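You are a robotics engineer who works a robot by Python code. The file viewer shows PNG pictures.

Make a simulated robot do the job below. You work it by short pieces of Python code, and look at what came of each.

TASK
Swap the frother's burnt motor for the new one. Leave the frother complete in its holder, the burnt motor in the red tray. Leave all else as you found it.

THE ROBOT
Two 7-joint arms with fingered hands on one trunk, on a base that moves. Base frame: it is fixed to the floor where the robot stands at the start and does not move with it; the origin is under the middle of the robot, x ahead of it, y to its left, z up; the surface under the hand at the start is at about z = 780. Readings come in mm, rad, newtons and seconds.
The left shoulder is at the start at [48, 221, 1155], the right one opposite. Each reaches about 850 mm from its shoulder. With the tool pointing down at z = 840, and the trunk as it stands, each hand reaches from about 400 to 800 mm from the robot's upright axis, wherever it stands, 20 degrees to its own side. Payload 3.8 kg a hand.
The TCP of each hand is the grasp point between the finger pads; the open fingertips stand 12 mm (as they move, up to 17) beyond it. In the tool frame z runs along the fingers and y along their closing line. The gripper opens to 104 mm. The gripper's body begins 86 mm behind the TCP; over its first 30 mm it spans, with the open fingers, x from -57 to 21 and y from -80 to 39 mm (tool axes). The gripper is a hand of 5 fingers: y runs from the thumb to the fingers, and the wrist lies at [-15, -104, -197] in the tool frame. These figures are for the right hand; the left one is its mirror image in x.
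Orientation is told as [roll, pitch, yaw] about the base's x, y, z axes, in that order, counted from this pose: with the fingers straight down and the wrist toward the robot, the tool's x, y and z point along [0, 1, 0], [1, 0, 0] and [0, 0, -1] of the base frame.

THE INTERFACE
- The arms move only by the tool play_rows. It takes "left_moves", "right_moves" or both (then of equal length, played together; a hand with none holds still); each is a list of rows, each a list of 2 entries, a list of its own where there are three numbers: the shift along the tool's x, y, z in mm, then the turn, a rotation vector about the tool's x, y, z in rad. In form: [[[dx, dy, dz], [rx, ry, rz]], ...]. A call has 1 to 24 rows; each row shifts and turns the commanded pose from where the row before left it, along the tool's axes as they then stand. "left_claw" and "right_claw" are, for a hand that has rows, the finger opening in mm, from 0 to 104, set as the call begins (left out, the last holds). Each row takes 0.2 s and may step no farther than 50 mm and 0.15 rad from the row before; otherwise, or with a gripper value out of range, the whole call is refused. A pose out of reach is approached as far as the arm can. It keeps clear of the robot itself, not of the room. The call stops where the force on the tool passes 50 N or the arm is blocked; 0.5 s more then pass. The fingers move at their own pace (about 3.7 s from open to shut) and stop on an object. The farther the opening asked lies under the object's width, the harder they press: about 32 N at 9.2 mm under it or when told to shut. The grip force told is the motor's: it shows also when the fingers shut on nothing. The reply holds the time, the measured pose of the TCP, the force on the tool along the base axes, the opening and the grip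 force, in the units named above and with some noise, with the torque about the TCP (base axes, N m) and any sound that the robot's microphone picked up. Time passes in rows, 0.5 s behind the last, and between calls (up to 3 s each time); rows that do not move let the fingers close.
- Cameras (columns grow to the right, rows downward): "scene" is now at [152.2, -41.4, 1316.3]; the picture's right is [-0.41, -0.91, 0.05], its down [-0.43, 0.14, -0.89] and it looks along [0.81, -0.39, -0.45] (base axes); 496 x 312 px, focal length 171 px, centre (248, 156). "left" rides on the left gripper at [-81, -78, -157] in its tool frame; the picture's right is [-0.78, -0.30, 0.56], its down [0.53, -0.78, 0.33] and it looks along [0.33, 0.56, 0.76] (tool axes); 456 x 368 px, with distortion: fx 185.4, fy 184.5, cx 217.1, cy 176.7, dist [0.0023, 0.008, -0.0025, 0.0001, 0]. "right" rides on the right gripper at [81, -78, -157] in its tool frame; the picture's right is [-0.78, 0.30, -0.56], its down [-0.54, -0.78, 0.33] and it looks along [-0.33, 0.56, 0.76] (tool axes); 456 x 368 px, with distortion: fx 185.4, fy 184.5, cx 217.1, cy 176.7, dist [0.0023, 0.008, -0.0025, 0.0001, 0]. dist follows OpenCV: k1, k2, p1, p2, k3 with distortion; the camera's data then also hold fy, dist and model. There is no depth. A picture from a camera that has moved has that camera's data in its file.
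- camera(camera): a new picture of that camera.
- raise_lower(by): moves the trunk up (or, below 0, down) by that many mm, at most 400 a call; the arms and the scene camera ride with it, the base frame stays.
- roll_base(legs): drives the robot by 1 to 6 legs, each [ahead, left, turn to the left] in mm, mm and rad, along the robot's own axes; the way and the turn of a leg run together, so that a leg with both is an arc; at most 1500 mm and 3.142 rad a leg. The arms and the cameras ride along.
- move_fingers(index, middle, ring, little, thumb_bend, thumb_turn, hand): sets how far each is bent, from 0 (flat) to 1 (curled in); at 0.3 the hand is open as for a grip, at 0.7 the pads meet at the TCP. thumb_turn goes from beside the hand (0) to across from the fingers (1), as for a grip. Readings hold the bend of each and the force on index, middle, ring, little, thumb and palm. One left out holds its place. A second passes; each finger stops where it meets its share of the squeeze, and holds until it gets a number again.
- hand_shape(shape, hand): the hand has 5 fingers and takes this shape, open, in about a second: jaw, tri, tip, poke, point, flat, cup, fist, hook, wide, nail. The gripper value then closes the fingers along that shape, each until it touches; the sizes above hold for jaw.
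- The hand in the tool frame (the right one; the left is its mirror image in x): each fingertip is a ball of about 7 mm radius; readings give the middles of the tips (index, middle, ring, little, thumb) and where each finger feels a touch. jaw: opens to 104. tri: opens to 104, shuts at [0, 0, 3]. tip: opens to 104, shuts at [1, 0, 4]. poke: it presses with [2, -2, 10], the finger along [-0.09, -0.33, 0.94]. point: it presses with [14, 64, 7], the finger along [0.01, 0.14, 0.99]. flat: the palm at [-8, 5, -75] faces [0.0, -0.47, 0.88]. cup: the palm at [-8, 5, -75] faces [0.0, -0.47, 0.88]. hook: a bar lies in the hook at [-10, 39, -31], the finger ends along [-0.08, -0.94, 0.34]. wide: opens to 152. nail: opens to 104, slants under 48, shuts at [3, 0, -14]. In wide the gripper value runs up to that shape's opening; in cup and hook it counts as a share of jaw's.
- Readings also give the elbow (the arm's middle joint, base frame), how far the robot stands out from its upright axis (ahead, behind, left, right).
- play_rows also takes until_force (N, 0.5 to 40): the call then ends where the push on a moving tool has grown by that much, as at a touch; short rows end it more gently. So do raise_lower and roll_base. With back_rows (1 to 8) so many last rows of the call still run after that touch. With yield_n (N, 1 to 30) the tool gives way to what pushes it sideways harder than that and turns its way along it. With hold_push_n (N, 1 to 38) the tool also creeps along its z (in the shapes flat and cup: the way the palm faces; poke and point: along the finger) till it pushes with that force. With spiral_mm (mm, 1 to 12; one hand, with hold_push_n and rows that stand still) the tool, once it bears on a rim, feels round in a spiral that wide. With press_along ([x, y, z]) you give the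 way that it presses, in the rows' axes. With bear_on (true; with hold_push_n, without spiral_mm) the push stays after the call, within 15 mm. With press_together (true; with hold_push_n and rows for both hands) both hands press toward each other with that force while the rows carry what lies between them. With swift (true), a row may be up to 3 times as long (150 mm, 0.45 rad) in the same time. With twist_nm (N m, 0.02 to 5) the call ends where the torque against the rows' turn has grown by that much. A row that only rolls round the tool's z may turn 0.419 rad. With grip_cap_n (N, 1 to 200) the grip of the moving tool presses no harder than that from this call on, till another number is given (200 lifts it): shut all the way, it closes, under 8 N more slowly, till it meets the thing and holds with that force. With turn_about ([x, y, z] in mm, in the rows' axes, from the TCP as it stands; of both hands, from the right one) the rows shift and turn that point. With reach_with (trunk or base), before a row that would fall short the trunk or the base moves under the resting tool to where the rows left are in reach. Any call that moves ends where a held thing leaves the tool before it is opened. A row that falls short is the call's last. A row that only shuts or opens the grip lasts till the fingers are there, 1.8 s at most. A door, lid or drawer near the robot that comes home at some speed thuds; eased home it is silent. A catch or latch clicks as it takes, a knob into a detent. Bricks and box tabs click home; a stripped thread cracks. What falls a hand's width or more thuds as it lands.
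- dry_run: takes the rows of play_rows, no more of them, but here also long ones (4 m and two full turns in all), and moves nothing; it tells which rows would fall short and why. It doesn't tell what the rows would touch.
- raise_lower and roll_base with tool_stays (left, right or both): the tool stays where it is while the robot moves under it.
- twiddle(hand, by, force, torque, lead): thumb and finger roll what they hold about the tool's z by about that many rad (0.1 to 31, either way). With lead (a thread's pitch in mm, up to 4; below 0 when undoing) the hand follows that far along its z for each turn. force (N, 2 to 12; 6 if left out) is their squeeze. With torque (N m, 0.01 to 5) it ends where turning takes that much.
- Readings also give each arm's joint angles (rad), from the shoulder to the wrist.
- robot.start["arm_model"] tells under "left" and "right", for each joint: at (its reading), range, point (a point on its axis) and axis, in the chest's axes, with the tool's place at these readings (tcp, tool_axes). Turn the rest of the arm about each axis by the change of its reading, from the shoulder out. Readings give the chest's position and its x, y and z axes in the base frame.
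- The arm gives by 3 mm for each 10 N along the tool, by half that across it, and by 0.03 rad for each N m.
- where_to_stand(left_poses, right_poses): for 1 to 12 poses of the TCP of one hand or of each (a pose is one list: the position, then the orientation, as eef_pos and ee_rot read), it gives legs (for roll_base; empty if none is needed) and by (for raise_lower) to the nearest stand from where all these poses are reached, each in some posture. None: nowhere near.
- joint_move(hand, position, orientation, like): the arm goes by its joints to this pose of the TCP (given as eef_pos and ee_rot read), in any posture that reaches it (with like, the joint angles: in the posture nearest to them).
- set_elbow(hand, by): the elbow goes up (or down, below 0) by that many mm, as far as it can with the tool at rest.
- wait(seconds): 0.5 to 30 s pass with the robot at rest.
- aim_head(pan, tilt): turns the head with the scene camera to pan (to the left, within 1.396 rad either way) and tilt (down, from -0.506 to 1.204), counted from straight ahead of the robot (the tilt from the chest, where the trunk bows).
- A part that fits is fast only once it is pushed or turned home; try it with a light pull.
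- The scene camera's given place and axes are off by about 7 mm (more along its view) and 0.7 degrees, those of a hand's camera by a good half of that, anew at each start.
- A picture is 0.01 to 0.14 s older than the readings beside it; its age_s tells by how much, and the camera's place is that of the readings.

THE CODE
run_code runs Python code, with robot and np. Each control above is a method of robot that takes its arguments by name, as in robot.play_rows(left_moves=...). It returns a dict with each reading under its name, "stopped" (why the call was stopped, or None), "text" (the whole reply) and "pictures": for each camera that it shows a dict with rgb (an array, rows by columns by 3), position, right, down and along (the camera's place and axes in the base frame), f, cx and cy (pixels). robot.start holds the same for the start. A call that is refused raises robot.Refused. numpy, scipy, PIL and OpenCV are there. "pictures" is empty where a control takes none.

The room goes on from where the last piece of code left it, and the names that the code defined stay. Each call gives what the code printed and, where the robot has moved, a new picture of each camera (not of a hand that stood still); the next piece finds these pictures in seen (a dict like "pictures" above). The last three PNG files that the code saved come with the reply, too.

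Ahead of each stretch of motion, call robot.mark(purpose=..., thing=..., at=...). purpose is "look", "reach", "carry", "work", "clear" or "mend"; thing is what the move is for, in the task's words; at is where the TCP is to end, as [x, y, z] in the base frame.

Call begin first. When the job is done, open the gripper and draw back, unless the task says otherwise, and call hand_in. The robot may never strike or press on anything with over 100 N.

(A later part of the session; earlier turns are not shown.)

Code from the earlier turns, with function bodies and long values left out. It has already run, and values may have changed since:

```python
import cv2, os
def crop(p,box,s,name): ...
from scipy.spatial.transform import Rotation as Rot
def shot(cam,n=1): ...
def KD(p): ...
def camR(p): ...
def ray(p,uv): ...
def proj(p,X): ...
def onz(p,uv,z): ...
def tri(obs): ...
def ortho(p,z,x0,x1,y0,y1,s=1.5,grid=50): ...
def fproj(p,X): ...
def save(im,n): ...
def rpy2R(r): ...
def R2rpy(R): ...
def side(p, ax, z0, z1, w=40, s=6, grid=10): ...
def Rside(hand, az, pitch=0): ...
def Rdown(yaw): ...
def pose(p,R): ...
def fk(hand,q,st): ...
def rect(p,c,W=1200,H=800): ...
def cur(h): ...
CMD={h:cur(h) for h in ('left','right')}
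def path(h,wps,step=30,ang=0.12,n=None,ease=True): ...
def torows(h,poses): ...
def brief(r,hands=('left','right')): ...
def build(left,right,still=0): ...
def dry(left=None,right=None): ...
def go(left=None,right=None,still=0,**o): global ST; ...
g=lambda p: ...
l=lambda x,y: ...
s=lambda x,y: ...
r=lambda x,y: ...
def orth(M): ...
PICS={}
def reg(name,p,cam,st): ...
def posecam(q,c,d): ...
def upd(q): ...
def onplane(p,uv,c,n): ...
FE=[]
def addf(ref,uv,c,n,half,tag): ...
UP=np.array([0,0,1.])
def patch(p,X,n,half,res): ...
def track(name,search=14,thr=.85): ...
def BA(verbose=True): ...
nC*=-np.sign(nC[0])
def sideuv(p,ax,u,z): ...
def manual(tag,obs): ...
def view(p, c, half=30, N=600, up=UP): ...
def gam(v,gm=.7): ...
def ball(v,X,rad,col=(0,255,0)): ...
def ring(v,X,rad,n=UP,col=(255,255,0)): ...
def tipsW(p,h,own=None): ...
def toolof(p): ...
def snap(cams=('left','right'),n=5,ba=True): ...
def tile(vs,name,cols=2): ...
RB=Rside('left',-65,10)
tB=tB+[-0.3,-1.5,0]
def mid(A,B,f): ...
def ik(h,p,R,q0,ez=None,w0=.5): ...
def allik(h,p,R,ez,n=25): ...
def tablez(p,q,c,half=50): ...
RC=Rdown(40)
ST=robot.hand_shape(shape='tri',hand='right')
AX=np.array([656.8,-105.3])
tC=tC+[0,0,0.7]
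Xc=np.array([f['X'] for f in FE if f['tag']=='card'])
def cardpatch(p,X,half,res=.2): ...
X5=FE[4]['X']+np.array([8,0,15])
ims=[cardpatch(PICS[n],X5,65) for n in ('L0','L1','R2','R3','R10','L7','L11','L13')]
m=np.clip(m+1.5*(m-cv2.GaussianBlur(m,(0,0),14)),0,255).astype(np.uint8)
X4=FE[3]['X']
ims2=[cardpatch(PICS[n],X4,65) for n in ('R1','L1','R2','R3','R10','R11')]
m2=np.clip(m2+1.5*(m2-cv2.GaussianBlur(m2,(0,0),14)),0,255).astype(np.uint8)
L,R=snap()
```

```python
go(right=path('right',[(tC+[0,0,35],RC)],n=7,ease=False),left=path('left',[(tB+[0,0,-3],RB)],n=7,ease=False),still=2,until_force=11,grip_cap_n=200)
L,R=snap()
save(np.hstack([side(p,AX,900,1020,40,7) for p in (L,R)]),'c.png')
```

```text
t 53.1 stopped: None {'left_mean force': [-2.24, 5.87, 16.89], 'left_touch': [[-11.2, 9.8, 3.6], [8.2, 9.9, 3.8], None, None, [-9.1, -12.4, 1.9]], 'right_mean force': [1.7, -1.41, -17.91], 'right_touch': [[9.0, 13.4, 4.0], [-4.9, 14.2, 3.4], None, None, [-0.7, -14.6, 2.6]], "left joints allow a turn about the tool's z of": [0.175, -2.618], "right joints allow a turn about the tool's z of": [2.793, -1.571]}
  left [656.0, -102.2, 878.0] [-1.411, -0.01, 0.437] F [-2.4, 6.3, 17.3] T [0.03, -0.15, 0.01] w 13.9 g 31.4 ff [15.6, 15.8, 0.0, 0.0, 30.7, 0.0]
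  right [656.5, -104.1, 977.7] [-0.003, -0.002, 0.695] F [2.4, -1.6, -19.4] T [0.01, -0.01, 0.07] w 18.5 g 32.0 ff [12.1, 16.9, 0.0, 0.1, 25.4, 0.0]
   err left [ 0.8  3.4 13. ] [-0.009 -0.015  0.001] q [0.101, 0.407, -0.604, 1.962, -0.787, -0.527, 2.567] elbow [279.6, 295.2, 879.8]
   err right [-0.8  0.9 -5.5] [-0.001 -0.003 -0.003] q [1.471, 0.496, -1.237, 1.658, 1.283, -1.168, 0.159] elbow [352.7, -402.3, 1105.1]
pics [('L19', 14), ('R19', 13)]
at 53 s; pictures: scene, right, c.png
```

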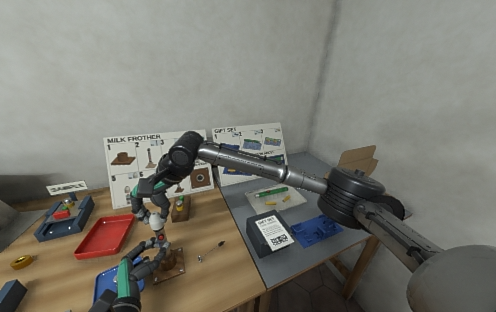

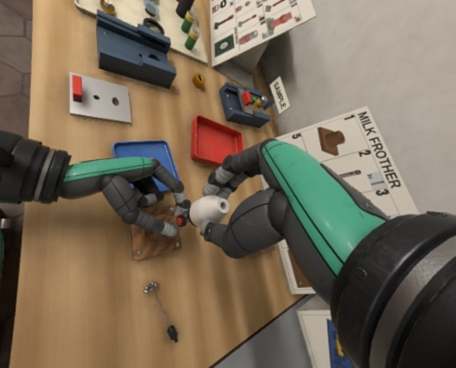

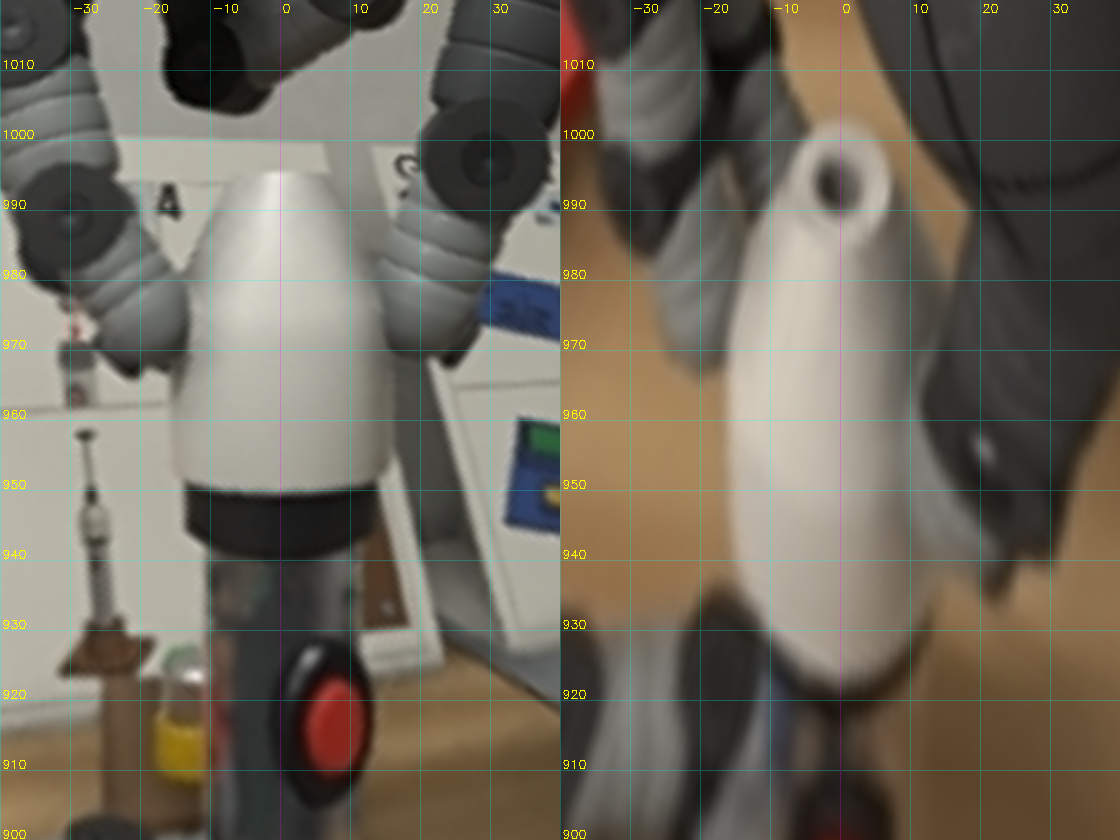

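```python
robot.mark(purpose='mend',thing="frother's nose cap",at=[float(v) for v in tC+[0,0,9]])
go(right=path('right',[(tC+[0,0,9],RC)],n=6,ease=False),left=path('left',[(tB,RB)],n=6,ease=False),still=2)
print(ST['left_fingertips'],ST['right_fingertips'])
L,R=snap()
save(np.hstack([side(p,AX,850,1000,45,6) for p in (L,R)]),'c.png')
```

```text
t 54.8 stopped: None {'left_mean force': [2.71, 2.59, -6.31], 'left_touch': [[-10.0, 11.0, 3.9], [8.6, 10.3, 3.9], None, None, [-7.2, -11.7, 2.9]], 'right_mean force': [-1.79, -1.64, 5.85], 'right_touch': [[8.9, 11.5, 4.7], [-5.4, 15.7, 3.6], None, None, [-1.4, -15.6, 1.2]], "left joints allow a turn about the tool's z of": [0.175, -2.618], "right joints allow a turn about the tool's z of": [2.793, -1.571]}
  left [655.6, -102.2, 866.1] [-1.389, 0.005, 0.443] F [3.1, 3.6, -6.9] T [0.08, 0.07, 0.07] w 13.9 g 32.2 ff [16.9, 16.3, 0.1, 0.0, 28.8, 0.1]
  right [657.8, -103.9, 962.2] [-0.002, -0.005, 0.698] F [-3.1, -0.4, 6.0] T [-0.03, 0.05, 0.01] w 18.5 g 31.7 ff [14.2, 17.0, 0.0, 0.0, 30.6, 0.0]
   err left [ 0.4  3.4 -1.9] [0.004 0.008 0.007] q [0.099, 0.407, -0.609, 1.951, -0.775, -0.538, 2.56] elbow [279.6, 295.2, 879.8]
   err right [0.5 1.1 5. ] [ 0.002 -0.005 -0.   ] q [1.457, 0.503, -1.265, 1.66, 1.271, -1.127, 0.159] elbow [350.7, -402.9, 1095.7]
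[[-10.9, 15.4, 3.9], [9.3, 13.9, 2.7], [25.4, -3.7, -64.9], [36.7, -5.1, -70.5], [-7.6, -16.4, 2.2]] [[10.8, 16.0, 3.5], [-5.6, 18.8, 4.1], [-25.0, -4.1, -66.0], [-37.4, -5.7, -71.1], [-2.0, -20.9, 2.2]]
pics [('L20', 14), ('R20', 14)]
at 55 s; pictures: scene, right, left, c.png
```

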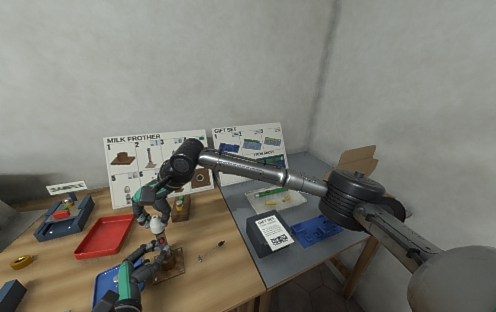

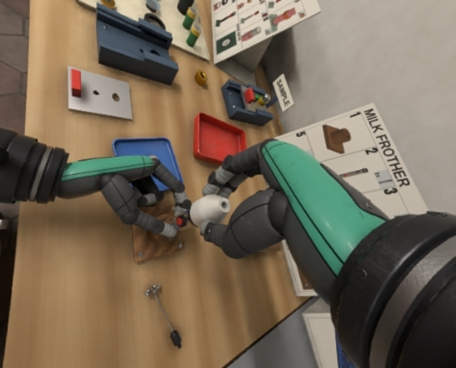

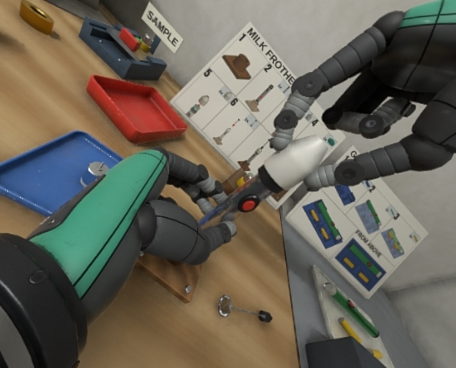

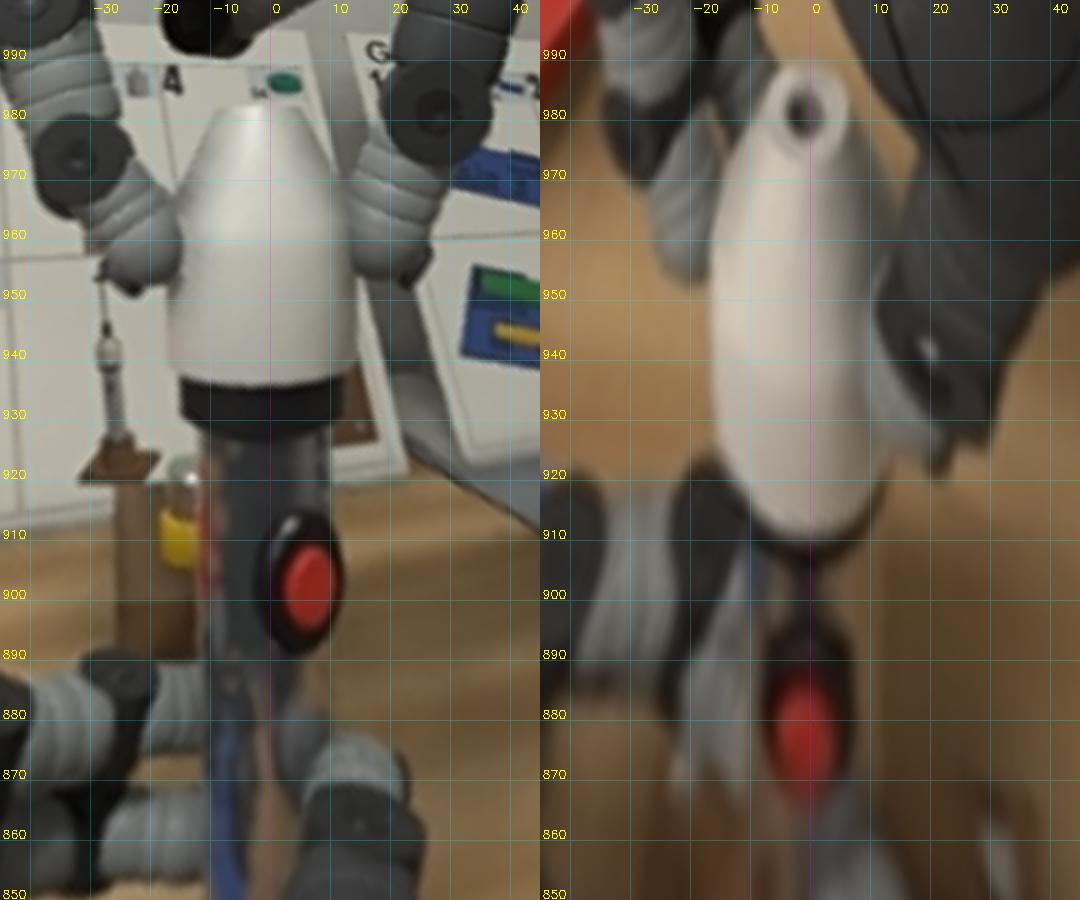

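```python
tB2=tB+[0,0,-7];tC2=tC+[0,0,6.5]
robot.mark(purpose='work',thing="frother's nose cap",at=[float(v) for v in tC2])
go(right=path('right',[(tC2,RC)],n=3,ease=False),left=path('left',[(tB2,RB)],n=3,ease=False),still=2)
go(right=path('right',[(tC2,Rdown(62))],n=8,ease=False),still=2,twist_nm=0.35)
brief(ST,['left']);print(ST['left_fingertips'],ST['right_fingertips'])
L,R=snap()
save(np.hstack([side(p,AX,850,1000,45,6) for p in (L,R)]),'c.png')
```

```text
t 56.3 stopped: None {'left_mean force': [0.93, 1.8, -3.47], 'left_touch': [[-6.5, 10.9, 3.9], [11.4, 10.5, 3.6], None, None, [-5.0, -11.3, 2.6]], 'right_mean force': [0.29, -0.11, 2.08], 'right_touch': [[9.2, 13.3, 3.7], [-5.1, 15.1, 4.3], None, None, [-2.1, -16.3, 2.1]], "left joints allow a turn about the tool's z of": [0.175, -2.618], "right joints allow a turn about the tool's z of": [2.793, -1.571]}
  left [655.7, -101.5, 862.1] [-1.395, -0.006, 0.438] F [1.0, 1.2, -1.4] T [0.12, -0.23, 0.02] w 15.1 g 32.1 ff [15.0, 16.8, 0.0, 0.1, 29.6, 0.0]
  right [658.1, -105.1, 956.5] [0.0, -0.002, 0.697] F [1.5, 0.4, 2.0] T [-0.01, 0.02, 0.0] w 18.5 g 32.2 ff [14.6, 18.0, 0.1, 0.0, 29.3, 0.0]
   err left [0.5 4.1 1.1] [ 0.004 -0.005  0.002] q [0.091, 0.393, -0.6, 1.934, -0.808, -0.511, 2.574] elbow [274.9, 291.7, 879.4]
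   err right [ 0.8 -0.1  1.8] [ 0.001 -0.002 -0.001] q [1.449, 0.503, -1.271, 1.656, 1.264, -1.121, 0.157] elbow [347.7, -400.9, 1094.8]
t 58.9 stopped: None {'left_mean force': [4.33, 1.07, -2.16], 'left_touch': [[-4.5, 11.3, 3.1], [6.1, 10.2, 3.4], None, None, [-5.3, -12.1, 1.8]], 'right_mean force': [-1.28, 0.45, 1.72], 'right_touch': [[7.9, 13.8, 4.4], [-8.1, 15.3, 4.0], None, None, [-0.6, -15.0, 1.4]], "right joints allow a turn about the tool's z of": [3.142, -1.222]}
  right [656.5, -104.5, 955.5] [-0.001, 0.002, 1.074] F [-0.9, 0.9, 2.5] T [0.03, -0.02, -0.14] w 19.8 g 32.1 ff [12.6, 17.8, 0.0, 0.0, 29.2, 0.0]
   err right [-0.8  0.5  0.8] [-0.002  0.    -0.008] q [1.426, 0.445, -1.206, 1.492, 1.531, -1.182, -0.384] elbow [357.8, -390.3, 1090.2]
t 58.9 stopped: None {'left_mean force': [4.33, 1.07, -2.16], 'left_touch': [[-4.5, 11.3, 3.1], [6.1, 10.2, 3.4], None, None, [-5.3, -12.1, 1.8]], 'right_mean force': [-1.28, 0.45, 1.72], 'right_touch': [[7.9, 13.8, 4.4], [-8.1, 15.3, 4.0], None, None, [-0.6, -15.0, 1.4]], "right joints allow a turn about the tool's z of": [3.142, -1.222]}
  left [657.5, -102.8, 863.1] [-1.39, -0.006, 0.445] F [5.0, 0.5, -2.5] T [0.2, -0.18, 0.13] w 14.6 g 32.0 ff [16.5, 19.9, 0.0, 0.0, 28.9, 0.0]
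[[-5.7, 14.7, 4.2], [6.4, 14.7, 3.0], [25.4, -3.7, -64.9], [36.7, -5.1, -70.5], [-4.6, -16.3, 2.9]] [[11.6, 17.6, 4.7], [-9.1, 19.2, 3.7], [-25.0, -4.1, -66.0], [-37.4, -5.7, -71.1], [-1.0, -19.2, 2.8]]
pics [('L21', 12), ('R21', 9)]
at 59 s; pictures: scene, right, left, c.png
```

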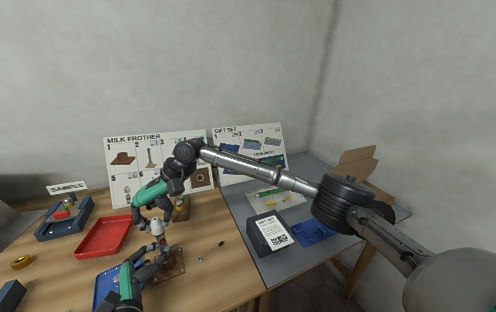

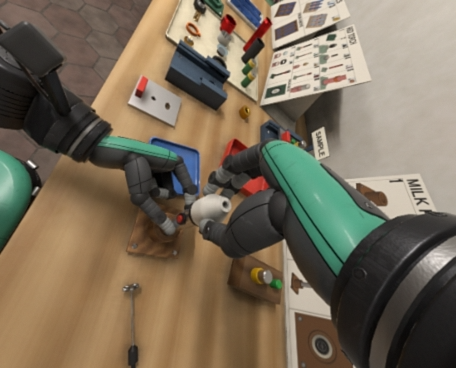

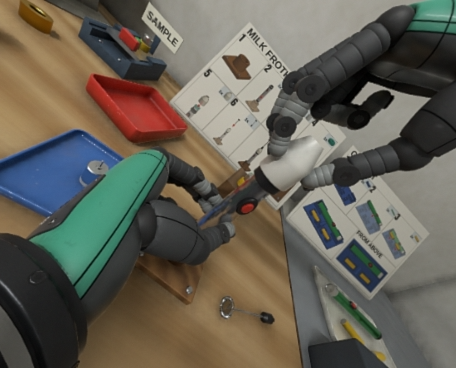

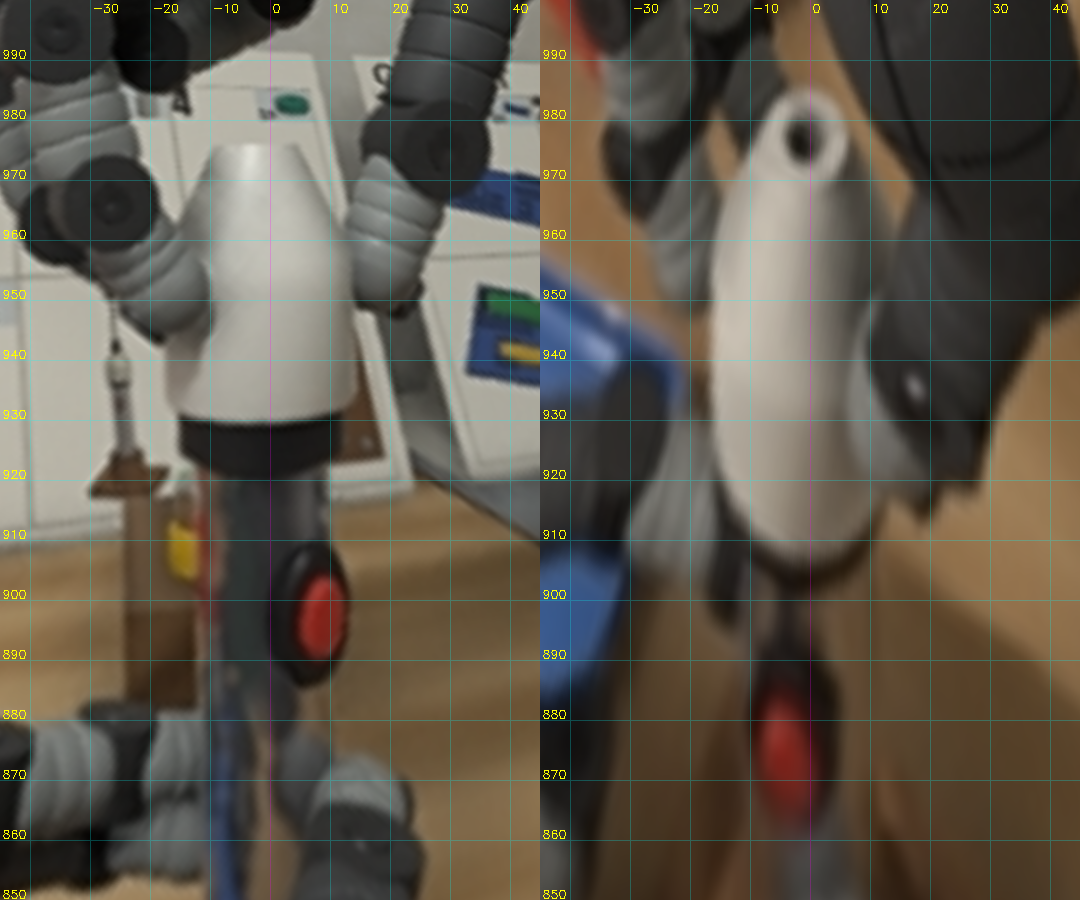

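```python
Rb=shot('right',20)
o,d=ray(Rb,(250,45));v=view(Rb,o+d*800,230,1200)
im=v['rgb'].astype(np.float32);save(np.clip(im+1.2*(im-cv2.GaussianBlur(im,(0,0),8)),0,255).astype(np.uint8),'a.png')
Lb=shot('left',20)
o,d=ray(Lb,(228,105));v=view(Lb,o+d*520,150,1200)
im=v['rgb'].astype(np.float32);save(np.clip(im+1.2*(im-cv2.GaussianBlur(im,(0,0),8)),0,255).astype(np.uint8),'b.png')
```

```text
at 59 s; pictures: a.png, b.png
```

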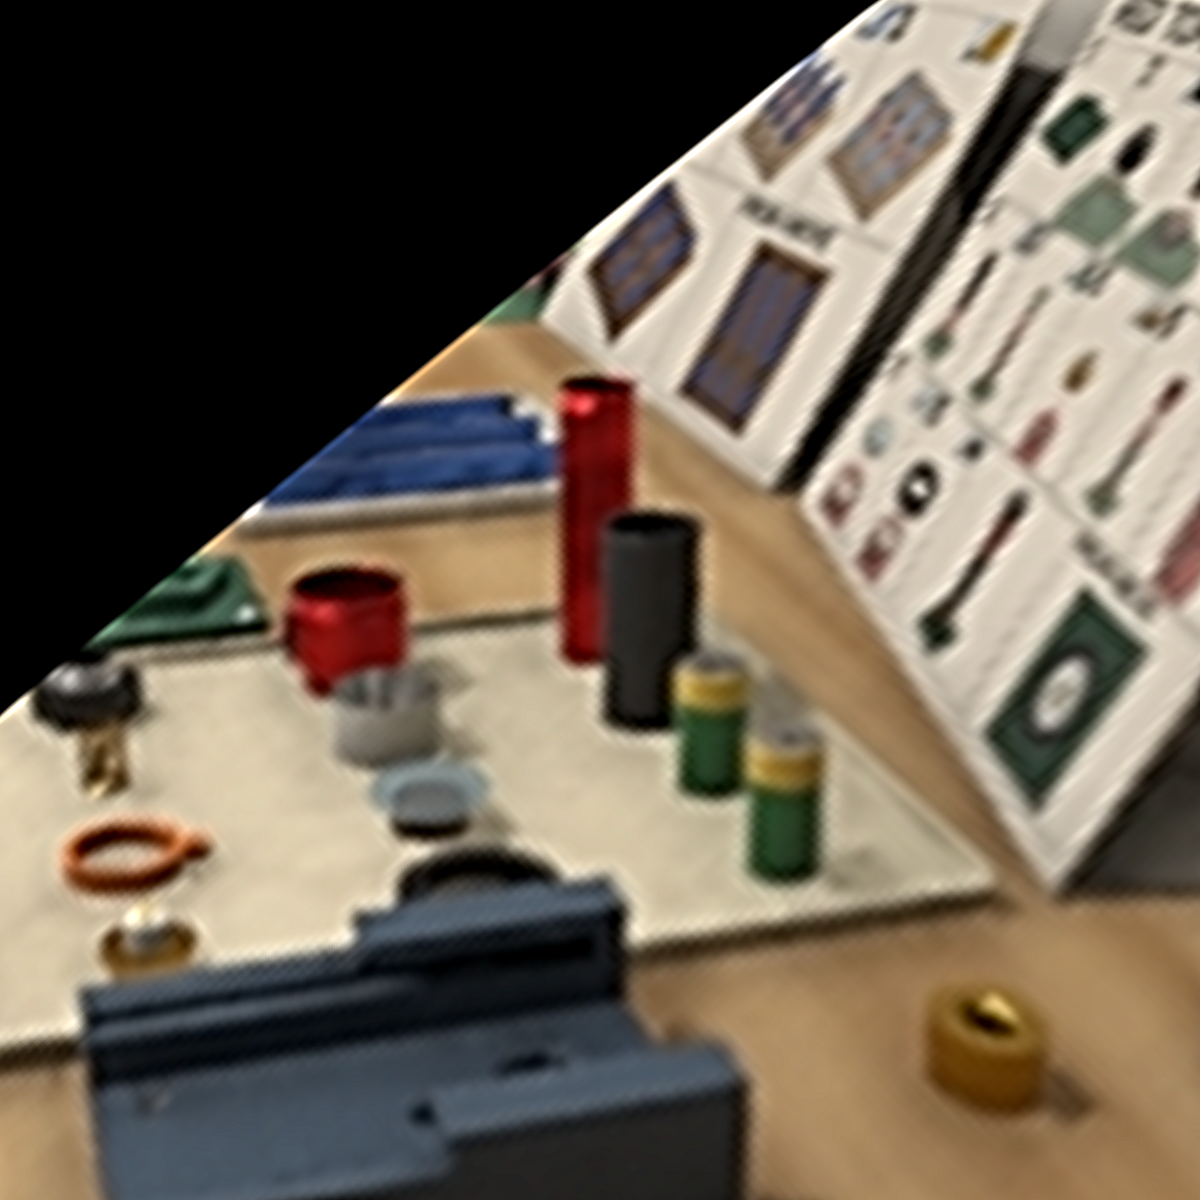

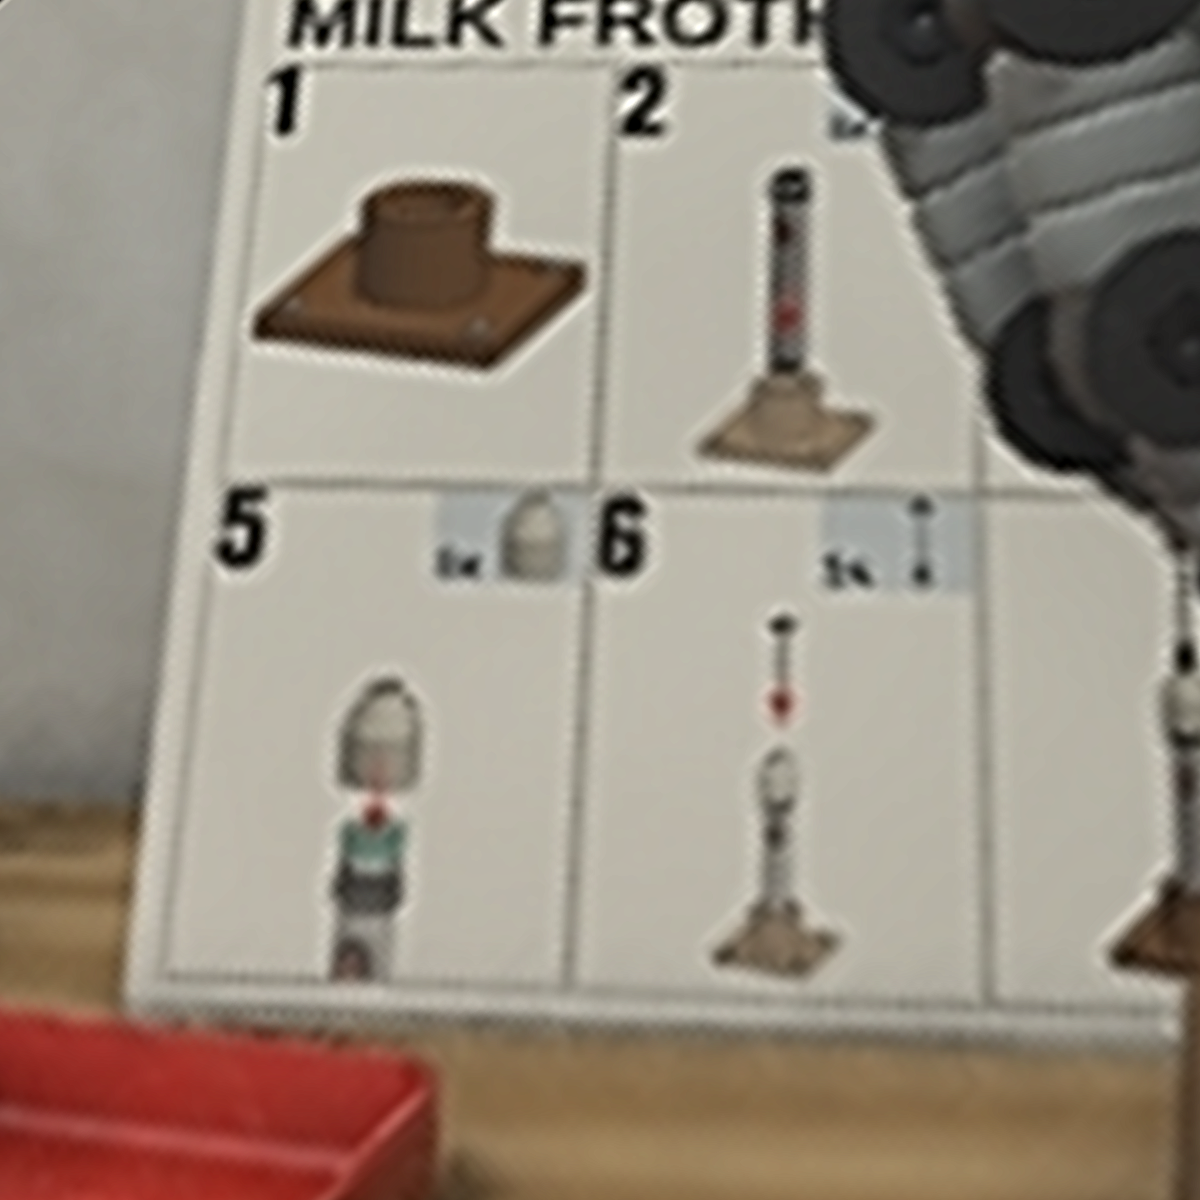

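```python
Xt=tri([(PICS['R2'],(122,145)),(PICS['L1'],(148,64))]);Xb=tri([(PICS['R2'],(154,212)),(PICS['L1'],(190,137))]);Xl=tri([(PICS['R2'],(92,165)),(PICS['L1'],(93,104))]);print(Xt,Xb,Xl)
cT=(Xb[0]+Xl[0])/2
def cardpatch2(p,X,w,h,res=.35):
    a=np.cross(UP,nC);a/=np.linalg.norm(a);b=np.cross(a,nC);A,B=np.meshgrid(np.arange(-w,w,res),np.arange(-h,h,res))
    uv=fproj(p,X+A.reshape(-1,1)*a+B.reshape(-1,1)*b).reshape(*A.shape,2).astype(np.float32)
    return cv2.remap(p['rgb'],uv[...,0],uv[...,1],cv2.INTER_LANCZOS4)
for nm,p in (('a.png',dict(PICS['R21'],rgb=Rb['rgb'])),('b.png',PICS['L0'])):
    im=cardpatch2(p,cT,230,170).astype(np.float32);save(np.clip(im+1.2*(im-cv2.GaussianBlur(im,(0,0),10)),0,255).astype(np.uint8),nm)
```

```text
(array([ 784. ,  -63.9, 1139.7]), [56.4, 56.4]) (array([ 746.3,  -31.7, 1033.5]), [62.6, 62.6]) (array([ 792.2,   19.1, 1153.2]), [62.2, 62.2])
at 59 s; pictures: a.png, b.png
```

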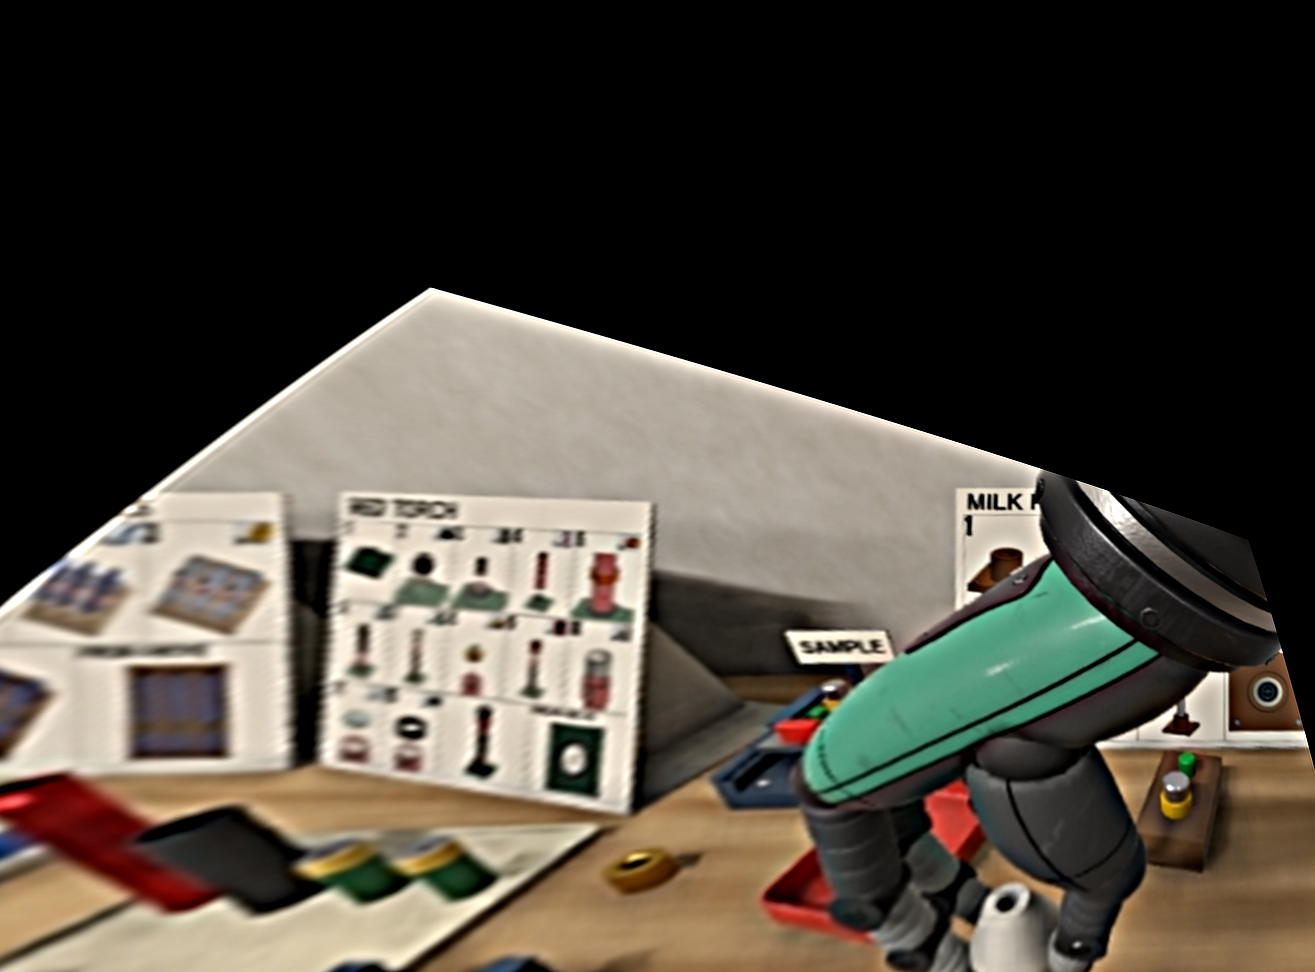

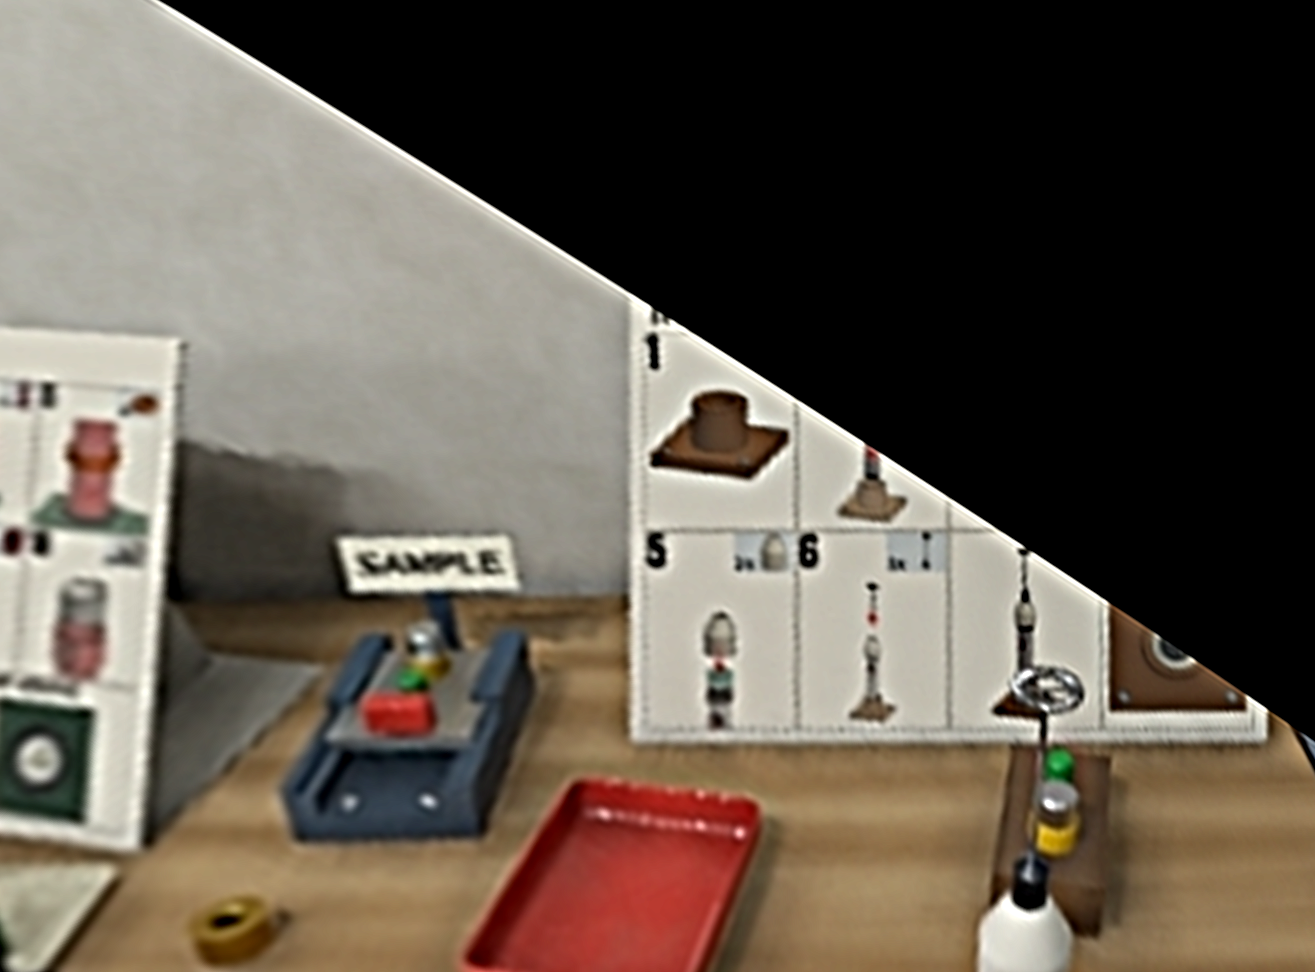

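```python
robot.mark(purpose='mend',thing="frother's nose cap",at=[657,-105,937])
go(right=path('right',[(tC2+[0,0,.5],Rdown(38))],n=4,ease=False))
tB3=tB+[0,-1,2]
go(right=[],left=[],still=3,right_claw=44,left_claw=27)
go(right=path('right',[(tC+[0,0,-8],RC)],n=4,ease=False),left=path('left',[(tB3,RB)],n=4,ease=False))
go(left=[],still=7,left_claw=0)
print(ST['left_fingertips'],ST['right_fingertips'],ST['left_bend'])
L,R=snap()
save(np.hstack([side(p,AX,800,1000,45,6) for p in (L,R)]),'c.png')
for f in FE:
    if f['tag']=='screw': print([(n,(f['obs'][n]-fproj(PICS[n],f['X'])[0]).round(1)) for n in list(f['obs'])[-2:]])
```

```text
t 60.2 stopped: None {'left_touch': [[-3.8, 11.6, 2.9], [6.8, 10.6, 3.0], None, None, [-5.0, -10.7, 2.1]], 'right_touch': [[6.6, 11.4, 3.3], [-9.1, 17.5, 3.4], None, None, [-9.3, -13.8, 0.6]], "right joints allow a turn about the tool's z of": [2.793, -1.745]}
  right [659.7, -103.3, 956.0] [0.004, -0.006, 0.666] F [-1.6, 3.0, 1.3] T [0.09, -0.05, 0.08] w 19.8 g 31.9 ff [14.3, 17.3, 0.0, 0.1, 28.5, 0.0]
   err right [2.4 1.7 0.8] [ 0.007 -0.002  0.003] q [1.45, 0.504, -1.278, 1.67, 1.241, -1.115, 0.206] elbow [348.7, -409.0, 1097.0]
t 63.3 stopped: None {'left_mean force': [-0.31, 0.08, -0.85], 'right_mean force': [0.49, 0.29, 0.21], "left joints allow a turn about the tool's z of": [0.175, -2.618], "right joints allow a turn about the tool's z of": [2.793, -1.745]}
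  left [658.6, -104.9, 863.0] [-1.39, -0.025, 0.435] F [-1.1, -0.2, -0.1] T [-0.02, -0.01, 0.01] w 26.4 g 0.0 ff [0.0, 0.0, 0.0, 0.0, 0.1, 0.0]
  right [658.6, -103.9, 955.8] [-0.001, -0.003, 0.669] F [-1.1, -0.1, -0.4] T [0.01, -0.01, -0.02] w 43.8 g 0.0 ff [0.0, 0.0, 0.1, 0.0, 0.0, 0.0]
   err left [3.4 0.7 2. ] [ 0.016 -0.02  -0.001] q [0.099, 0.384, -0.602, 1.918, -0.82, -0.504, 2.567] elbow [275.9, 288.3, 880.3]
   err right [1.3 1.1 0.6] [ 0.001 -0.003  0.006] q [1.452, 0.504, -1.279, 1.665, 1.243, -1.119, 0.199] elbow [348.7, -409.0, 1097.0]
t 64.7 stopped: None {"left joints allow a turn about the tool's z of": [0.175, -2.618], "right joints allow a turn about the tool's z of": [2.793, -1.571]}
  left [656.2, -104.6, 871.6] [-1.4, 0.0, 0.435] F [0.0, 0.7, 0.1] T [0.02, 0.03, 0.01] w 26.4 g 0.1 ff [0.0, 0.0, 0.0, 0.0, 0.1, 0.1]
  right [658.4, -105.2, 940.9] [0.001, -0.002, 0.696] F [-0.4, 0.4, -0.3] T [-0.02, 0.0, 0.0] w 43.9 g 0.0 ff [0.0, 0.1, 0.0, 0.0, 0.0, 0.0]
   err left [1.  2.  1.6] [-0.003 -0.002 -0.001] q [0.099, 0.396, -0.604, 1.955, -0.771, -0.529, 2.55] elbow [281.2, 289.3, 880.1]
   err right [ 1.1 -0.2  0.7] [ 0.002 -0.001 -0.002] q [1.424, 0.503, -1.286, 1.651, 1.244, -1.093, 0.154] elbow [347.2, -404.6, 1089.3]
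t 66.8 stopped: None {'left_mean force': [0.14, 0.04, 0.08], 'left_touch': [[-10.1, 9.8, 2.8], [7.9, 11.0, 2.4], None, None, [-2.1, -11.4, 2.4]], 'right_mean force': [-0.22, 0.0, 0.02], "left joints allow a turn about the tool's z of": [0.175, -2.618]}
  left [656.0, -104.7, 871.4] [-1.4, 0.002, 0.435] F [-0.3, 0.2, -1.2] T [-0.04, 0.06, -0.01] w 13.1 g 32.0 ff [15.2, 15.4, 0.0, 0.0, 31.4, 0.0]
   err left [0.8 1.9 1.4] [-0.004  0.    -0.001] q [0.099, 0.398, -0.606, 1.955, -0.77, -0.531, 2.548] elbow [281.2, 289.3, 880.1]
[[-10.1, 14.1, 3.6], [7.8, 14.6, 3.0], [24.9, -5.4, -66.2], [36.7, -5.0, -69.9], [-1.1, -16.8, 3.6]] [[9.8, 29.7, 3.9], [-9.1, 29.3, 5.0], [-25.0, -7.0, -55.1], [-37.6, -7.4, -62.1], [-1.0, -30.3, 2.4]] [0.64, 0.64, 1.0, 1.0, 0.63, 1.0]
pics [('L22', 9), ('R22', 15)]
[('L20', array([0.3, 1.6])), ('R22', array([-5.2,  1.7]))]
[('R21', array([ 0.6, -0.3])), ('R22', array([ 0.1, -0.1]))]
[('R21', array([0.1, 0.1])), ('R22', array([-0.1,  0. ]))]
[('R21', array([-0.3,  3.1])), ('R22', array([-0.5,  0.1]))]
at 67 s; pictures: scene, right, left, c.png
```

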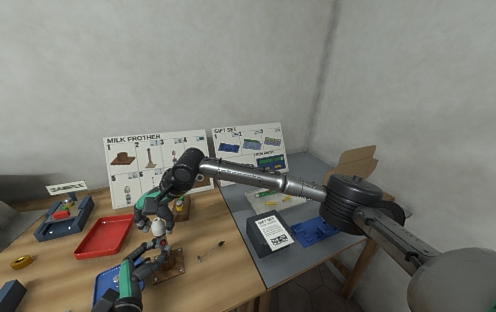

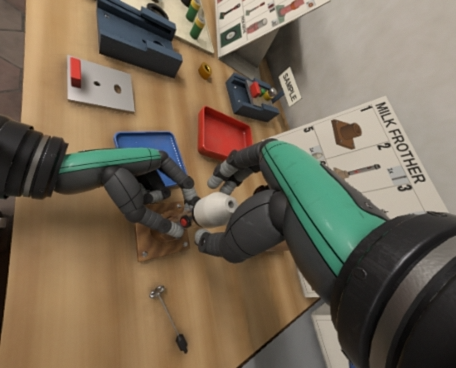

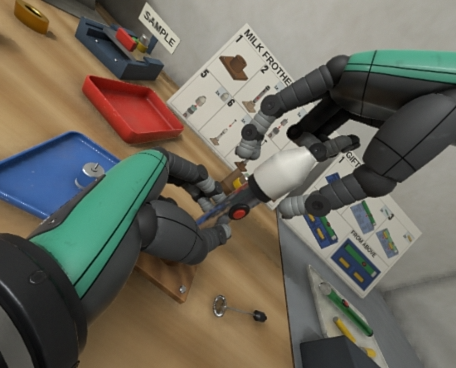

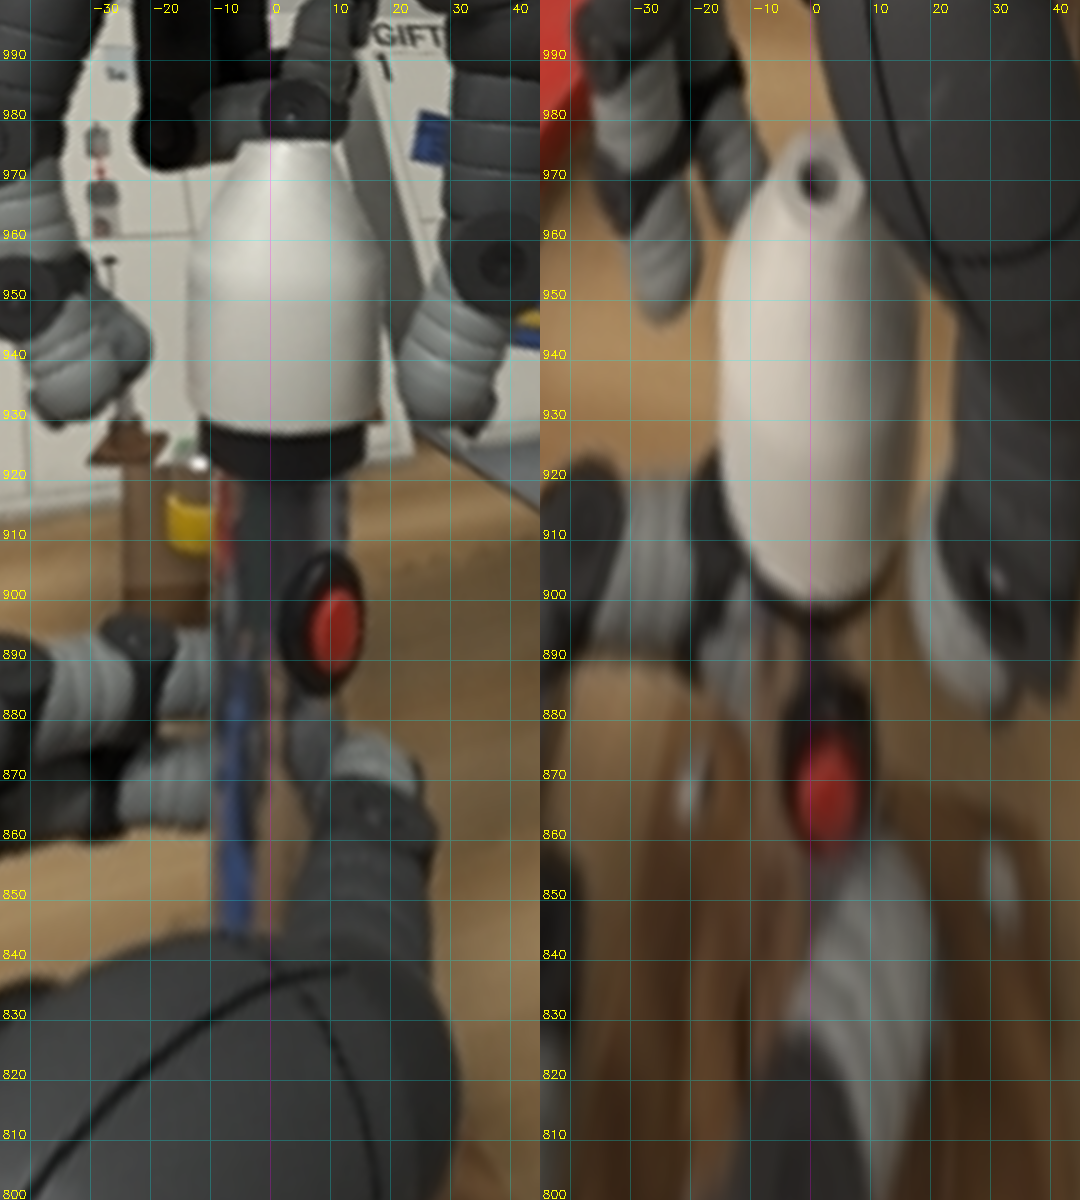

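```python
top=tri([(L,sideuv(L,AX,2.7,976.7)),(R,sideuv(R,AX,1.6,970))]);print(top)
def lean(az,deg): a=np.radians(az);return Rot.from_rotvec(np.radians(deg)*np.array([-np.sin(a),np.cos(a),0])).as_matrix()
RC3=lean(215,3.5)@RC
rim=np.array([top[0][0]+1,top[0][1],932.5])
tC3=rim-RC3@[0,-1.5,3.5]-[0.9,0,0.5]
go(right=path('right',[(tC3,RC3)],n=3,ease=False),right_claw=38)
go(right=[],still=8,right_claw=0)
print(ST['right_fingertips']);brief(ST,['left'])
L,R=snap()
save(np.hstack([side(p,AX,880,1000,45,7) for p in (L,R)]),'c.png')
```

```text
(array([ 651.9, -105.8,  976.5]), [0.8, 0.8])
t 67.9 stopped: None {'left_touch': [[-10.3, 10.3, 2.5], [7.8, 10.8, 2.5], None, None, [-1.4, -11.0, 2.8]], "right joints allow a turn about the tool's z of": [3.142, -1.92]}
  right [652.6, -104.6, 935.4] [-0.003, -0.063, 0.694] F [0.2, -0.7, 0.1] T [0.0, -0.01, 0.02] w 37.8 g 0.0 ff [0.0, 0.0, 0.1, 0.1, 0.0, 0.1]
   err right [-0.4  0.4 -0.2] [ 0.003 -0.    -0.004] q [1.388, 0.55, -1.279, 1.716, 1.204, -1.028, 0.175] elbow [336.5, -413.8, 1083.5]
t 71.3 stopped: None {'left_mean force': [-0.12, 0.09, 1.65], 'left_touch': [[-10.0, 9.8, 3.0], [8.0, 10.7, 3.7], None, None, [-1.8, -11.8, 2.4]], 'right_mean force': [-0.03, -0.31, -0.07], 'right_touch': [[6.1, 13.1, 1.0], [-8.2, 13.7, 3.8], None, None, [0.1, -15.1, -1.3]], "right joints allow a turn about the tool's z of": [3.142, -1.92]}
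  right [653.9, -104.8, 935.1] [-0.003, -0.063, 0.696] F [-0.1, 0.9, -1.5] T [0.01, -0.01, 0.01] w 18.7 g 24.6 ff [10.8, 12.5, 0.1, 0.0, 21.1, 0.0]
   err right [ 0.9  0.2 -0.5] [ 0.003 -0.    -0.002] q [1.386, 0.553, -1.279, 1.717, 1.204, -1.028, 0.173] elbow [337.7, -414.7, 1082.2]
[[9.2, 14.9, 4.5], [-10.0, 17.3, 4.5], [-24.5, -4.5, -66.0], [-36.4, -5.5, -71.1], [0.3, -18.1, 1.1]]
t 71.3 stopped: None {'left_mean force': [-0.12, 0.09, 1.65], 'left_touch': [[-10.0, 9.8, 3.0], [8.0, 10.7, 3.7], None, None, [-1.8, -11.8, 2.4]], 'right_mean force': [-0.03, -0.31, -0.07], 'right_touch': [[6.1, 13.1, 1.0], [-8.2, 13.7, 3.8], None, None, [0.1, -15.1, -1.3]], "right joints allow a turn about the tool's z of": [3.142, -1.92]}
  left [655.9, -104.2, 873.5] [-1.403, 0.0, 0.436] F [0.2, 0.2, 4.9] T [0.05, 0.09, -0.02] w 13.0 g 32.1 ff [16.6, 15.4, 0.0, 0.0, 31.8, 0.0]
pics [('L23', 11), ('R23', 15)]
at 71 s; pictures: scene, right, c.png
```

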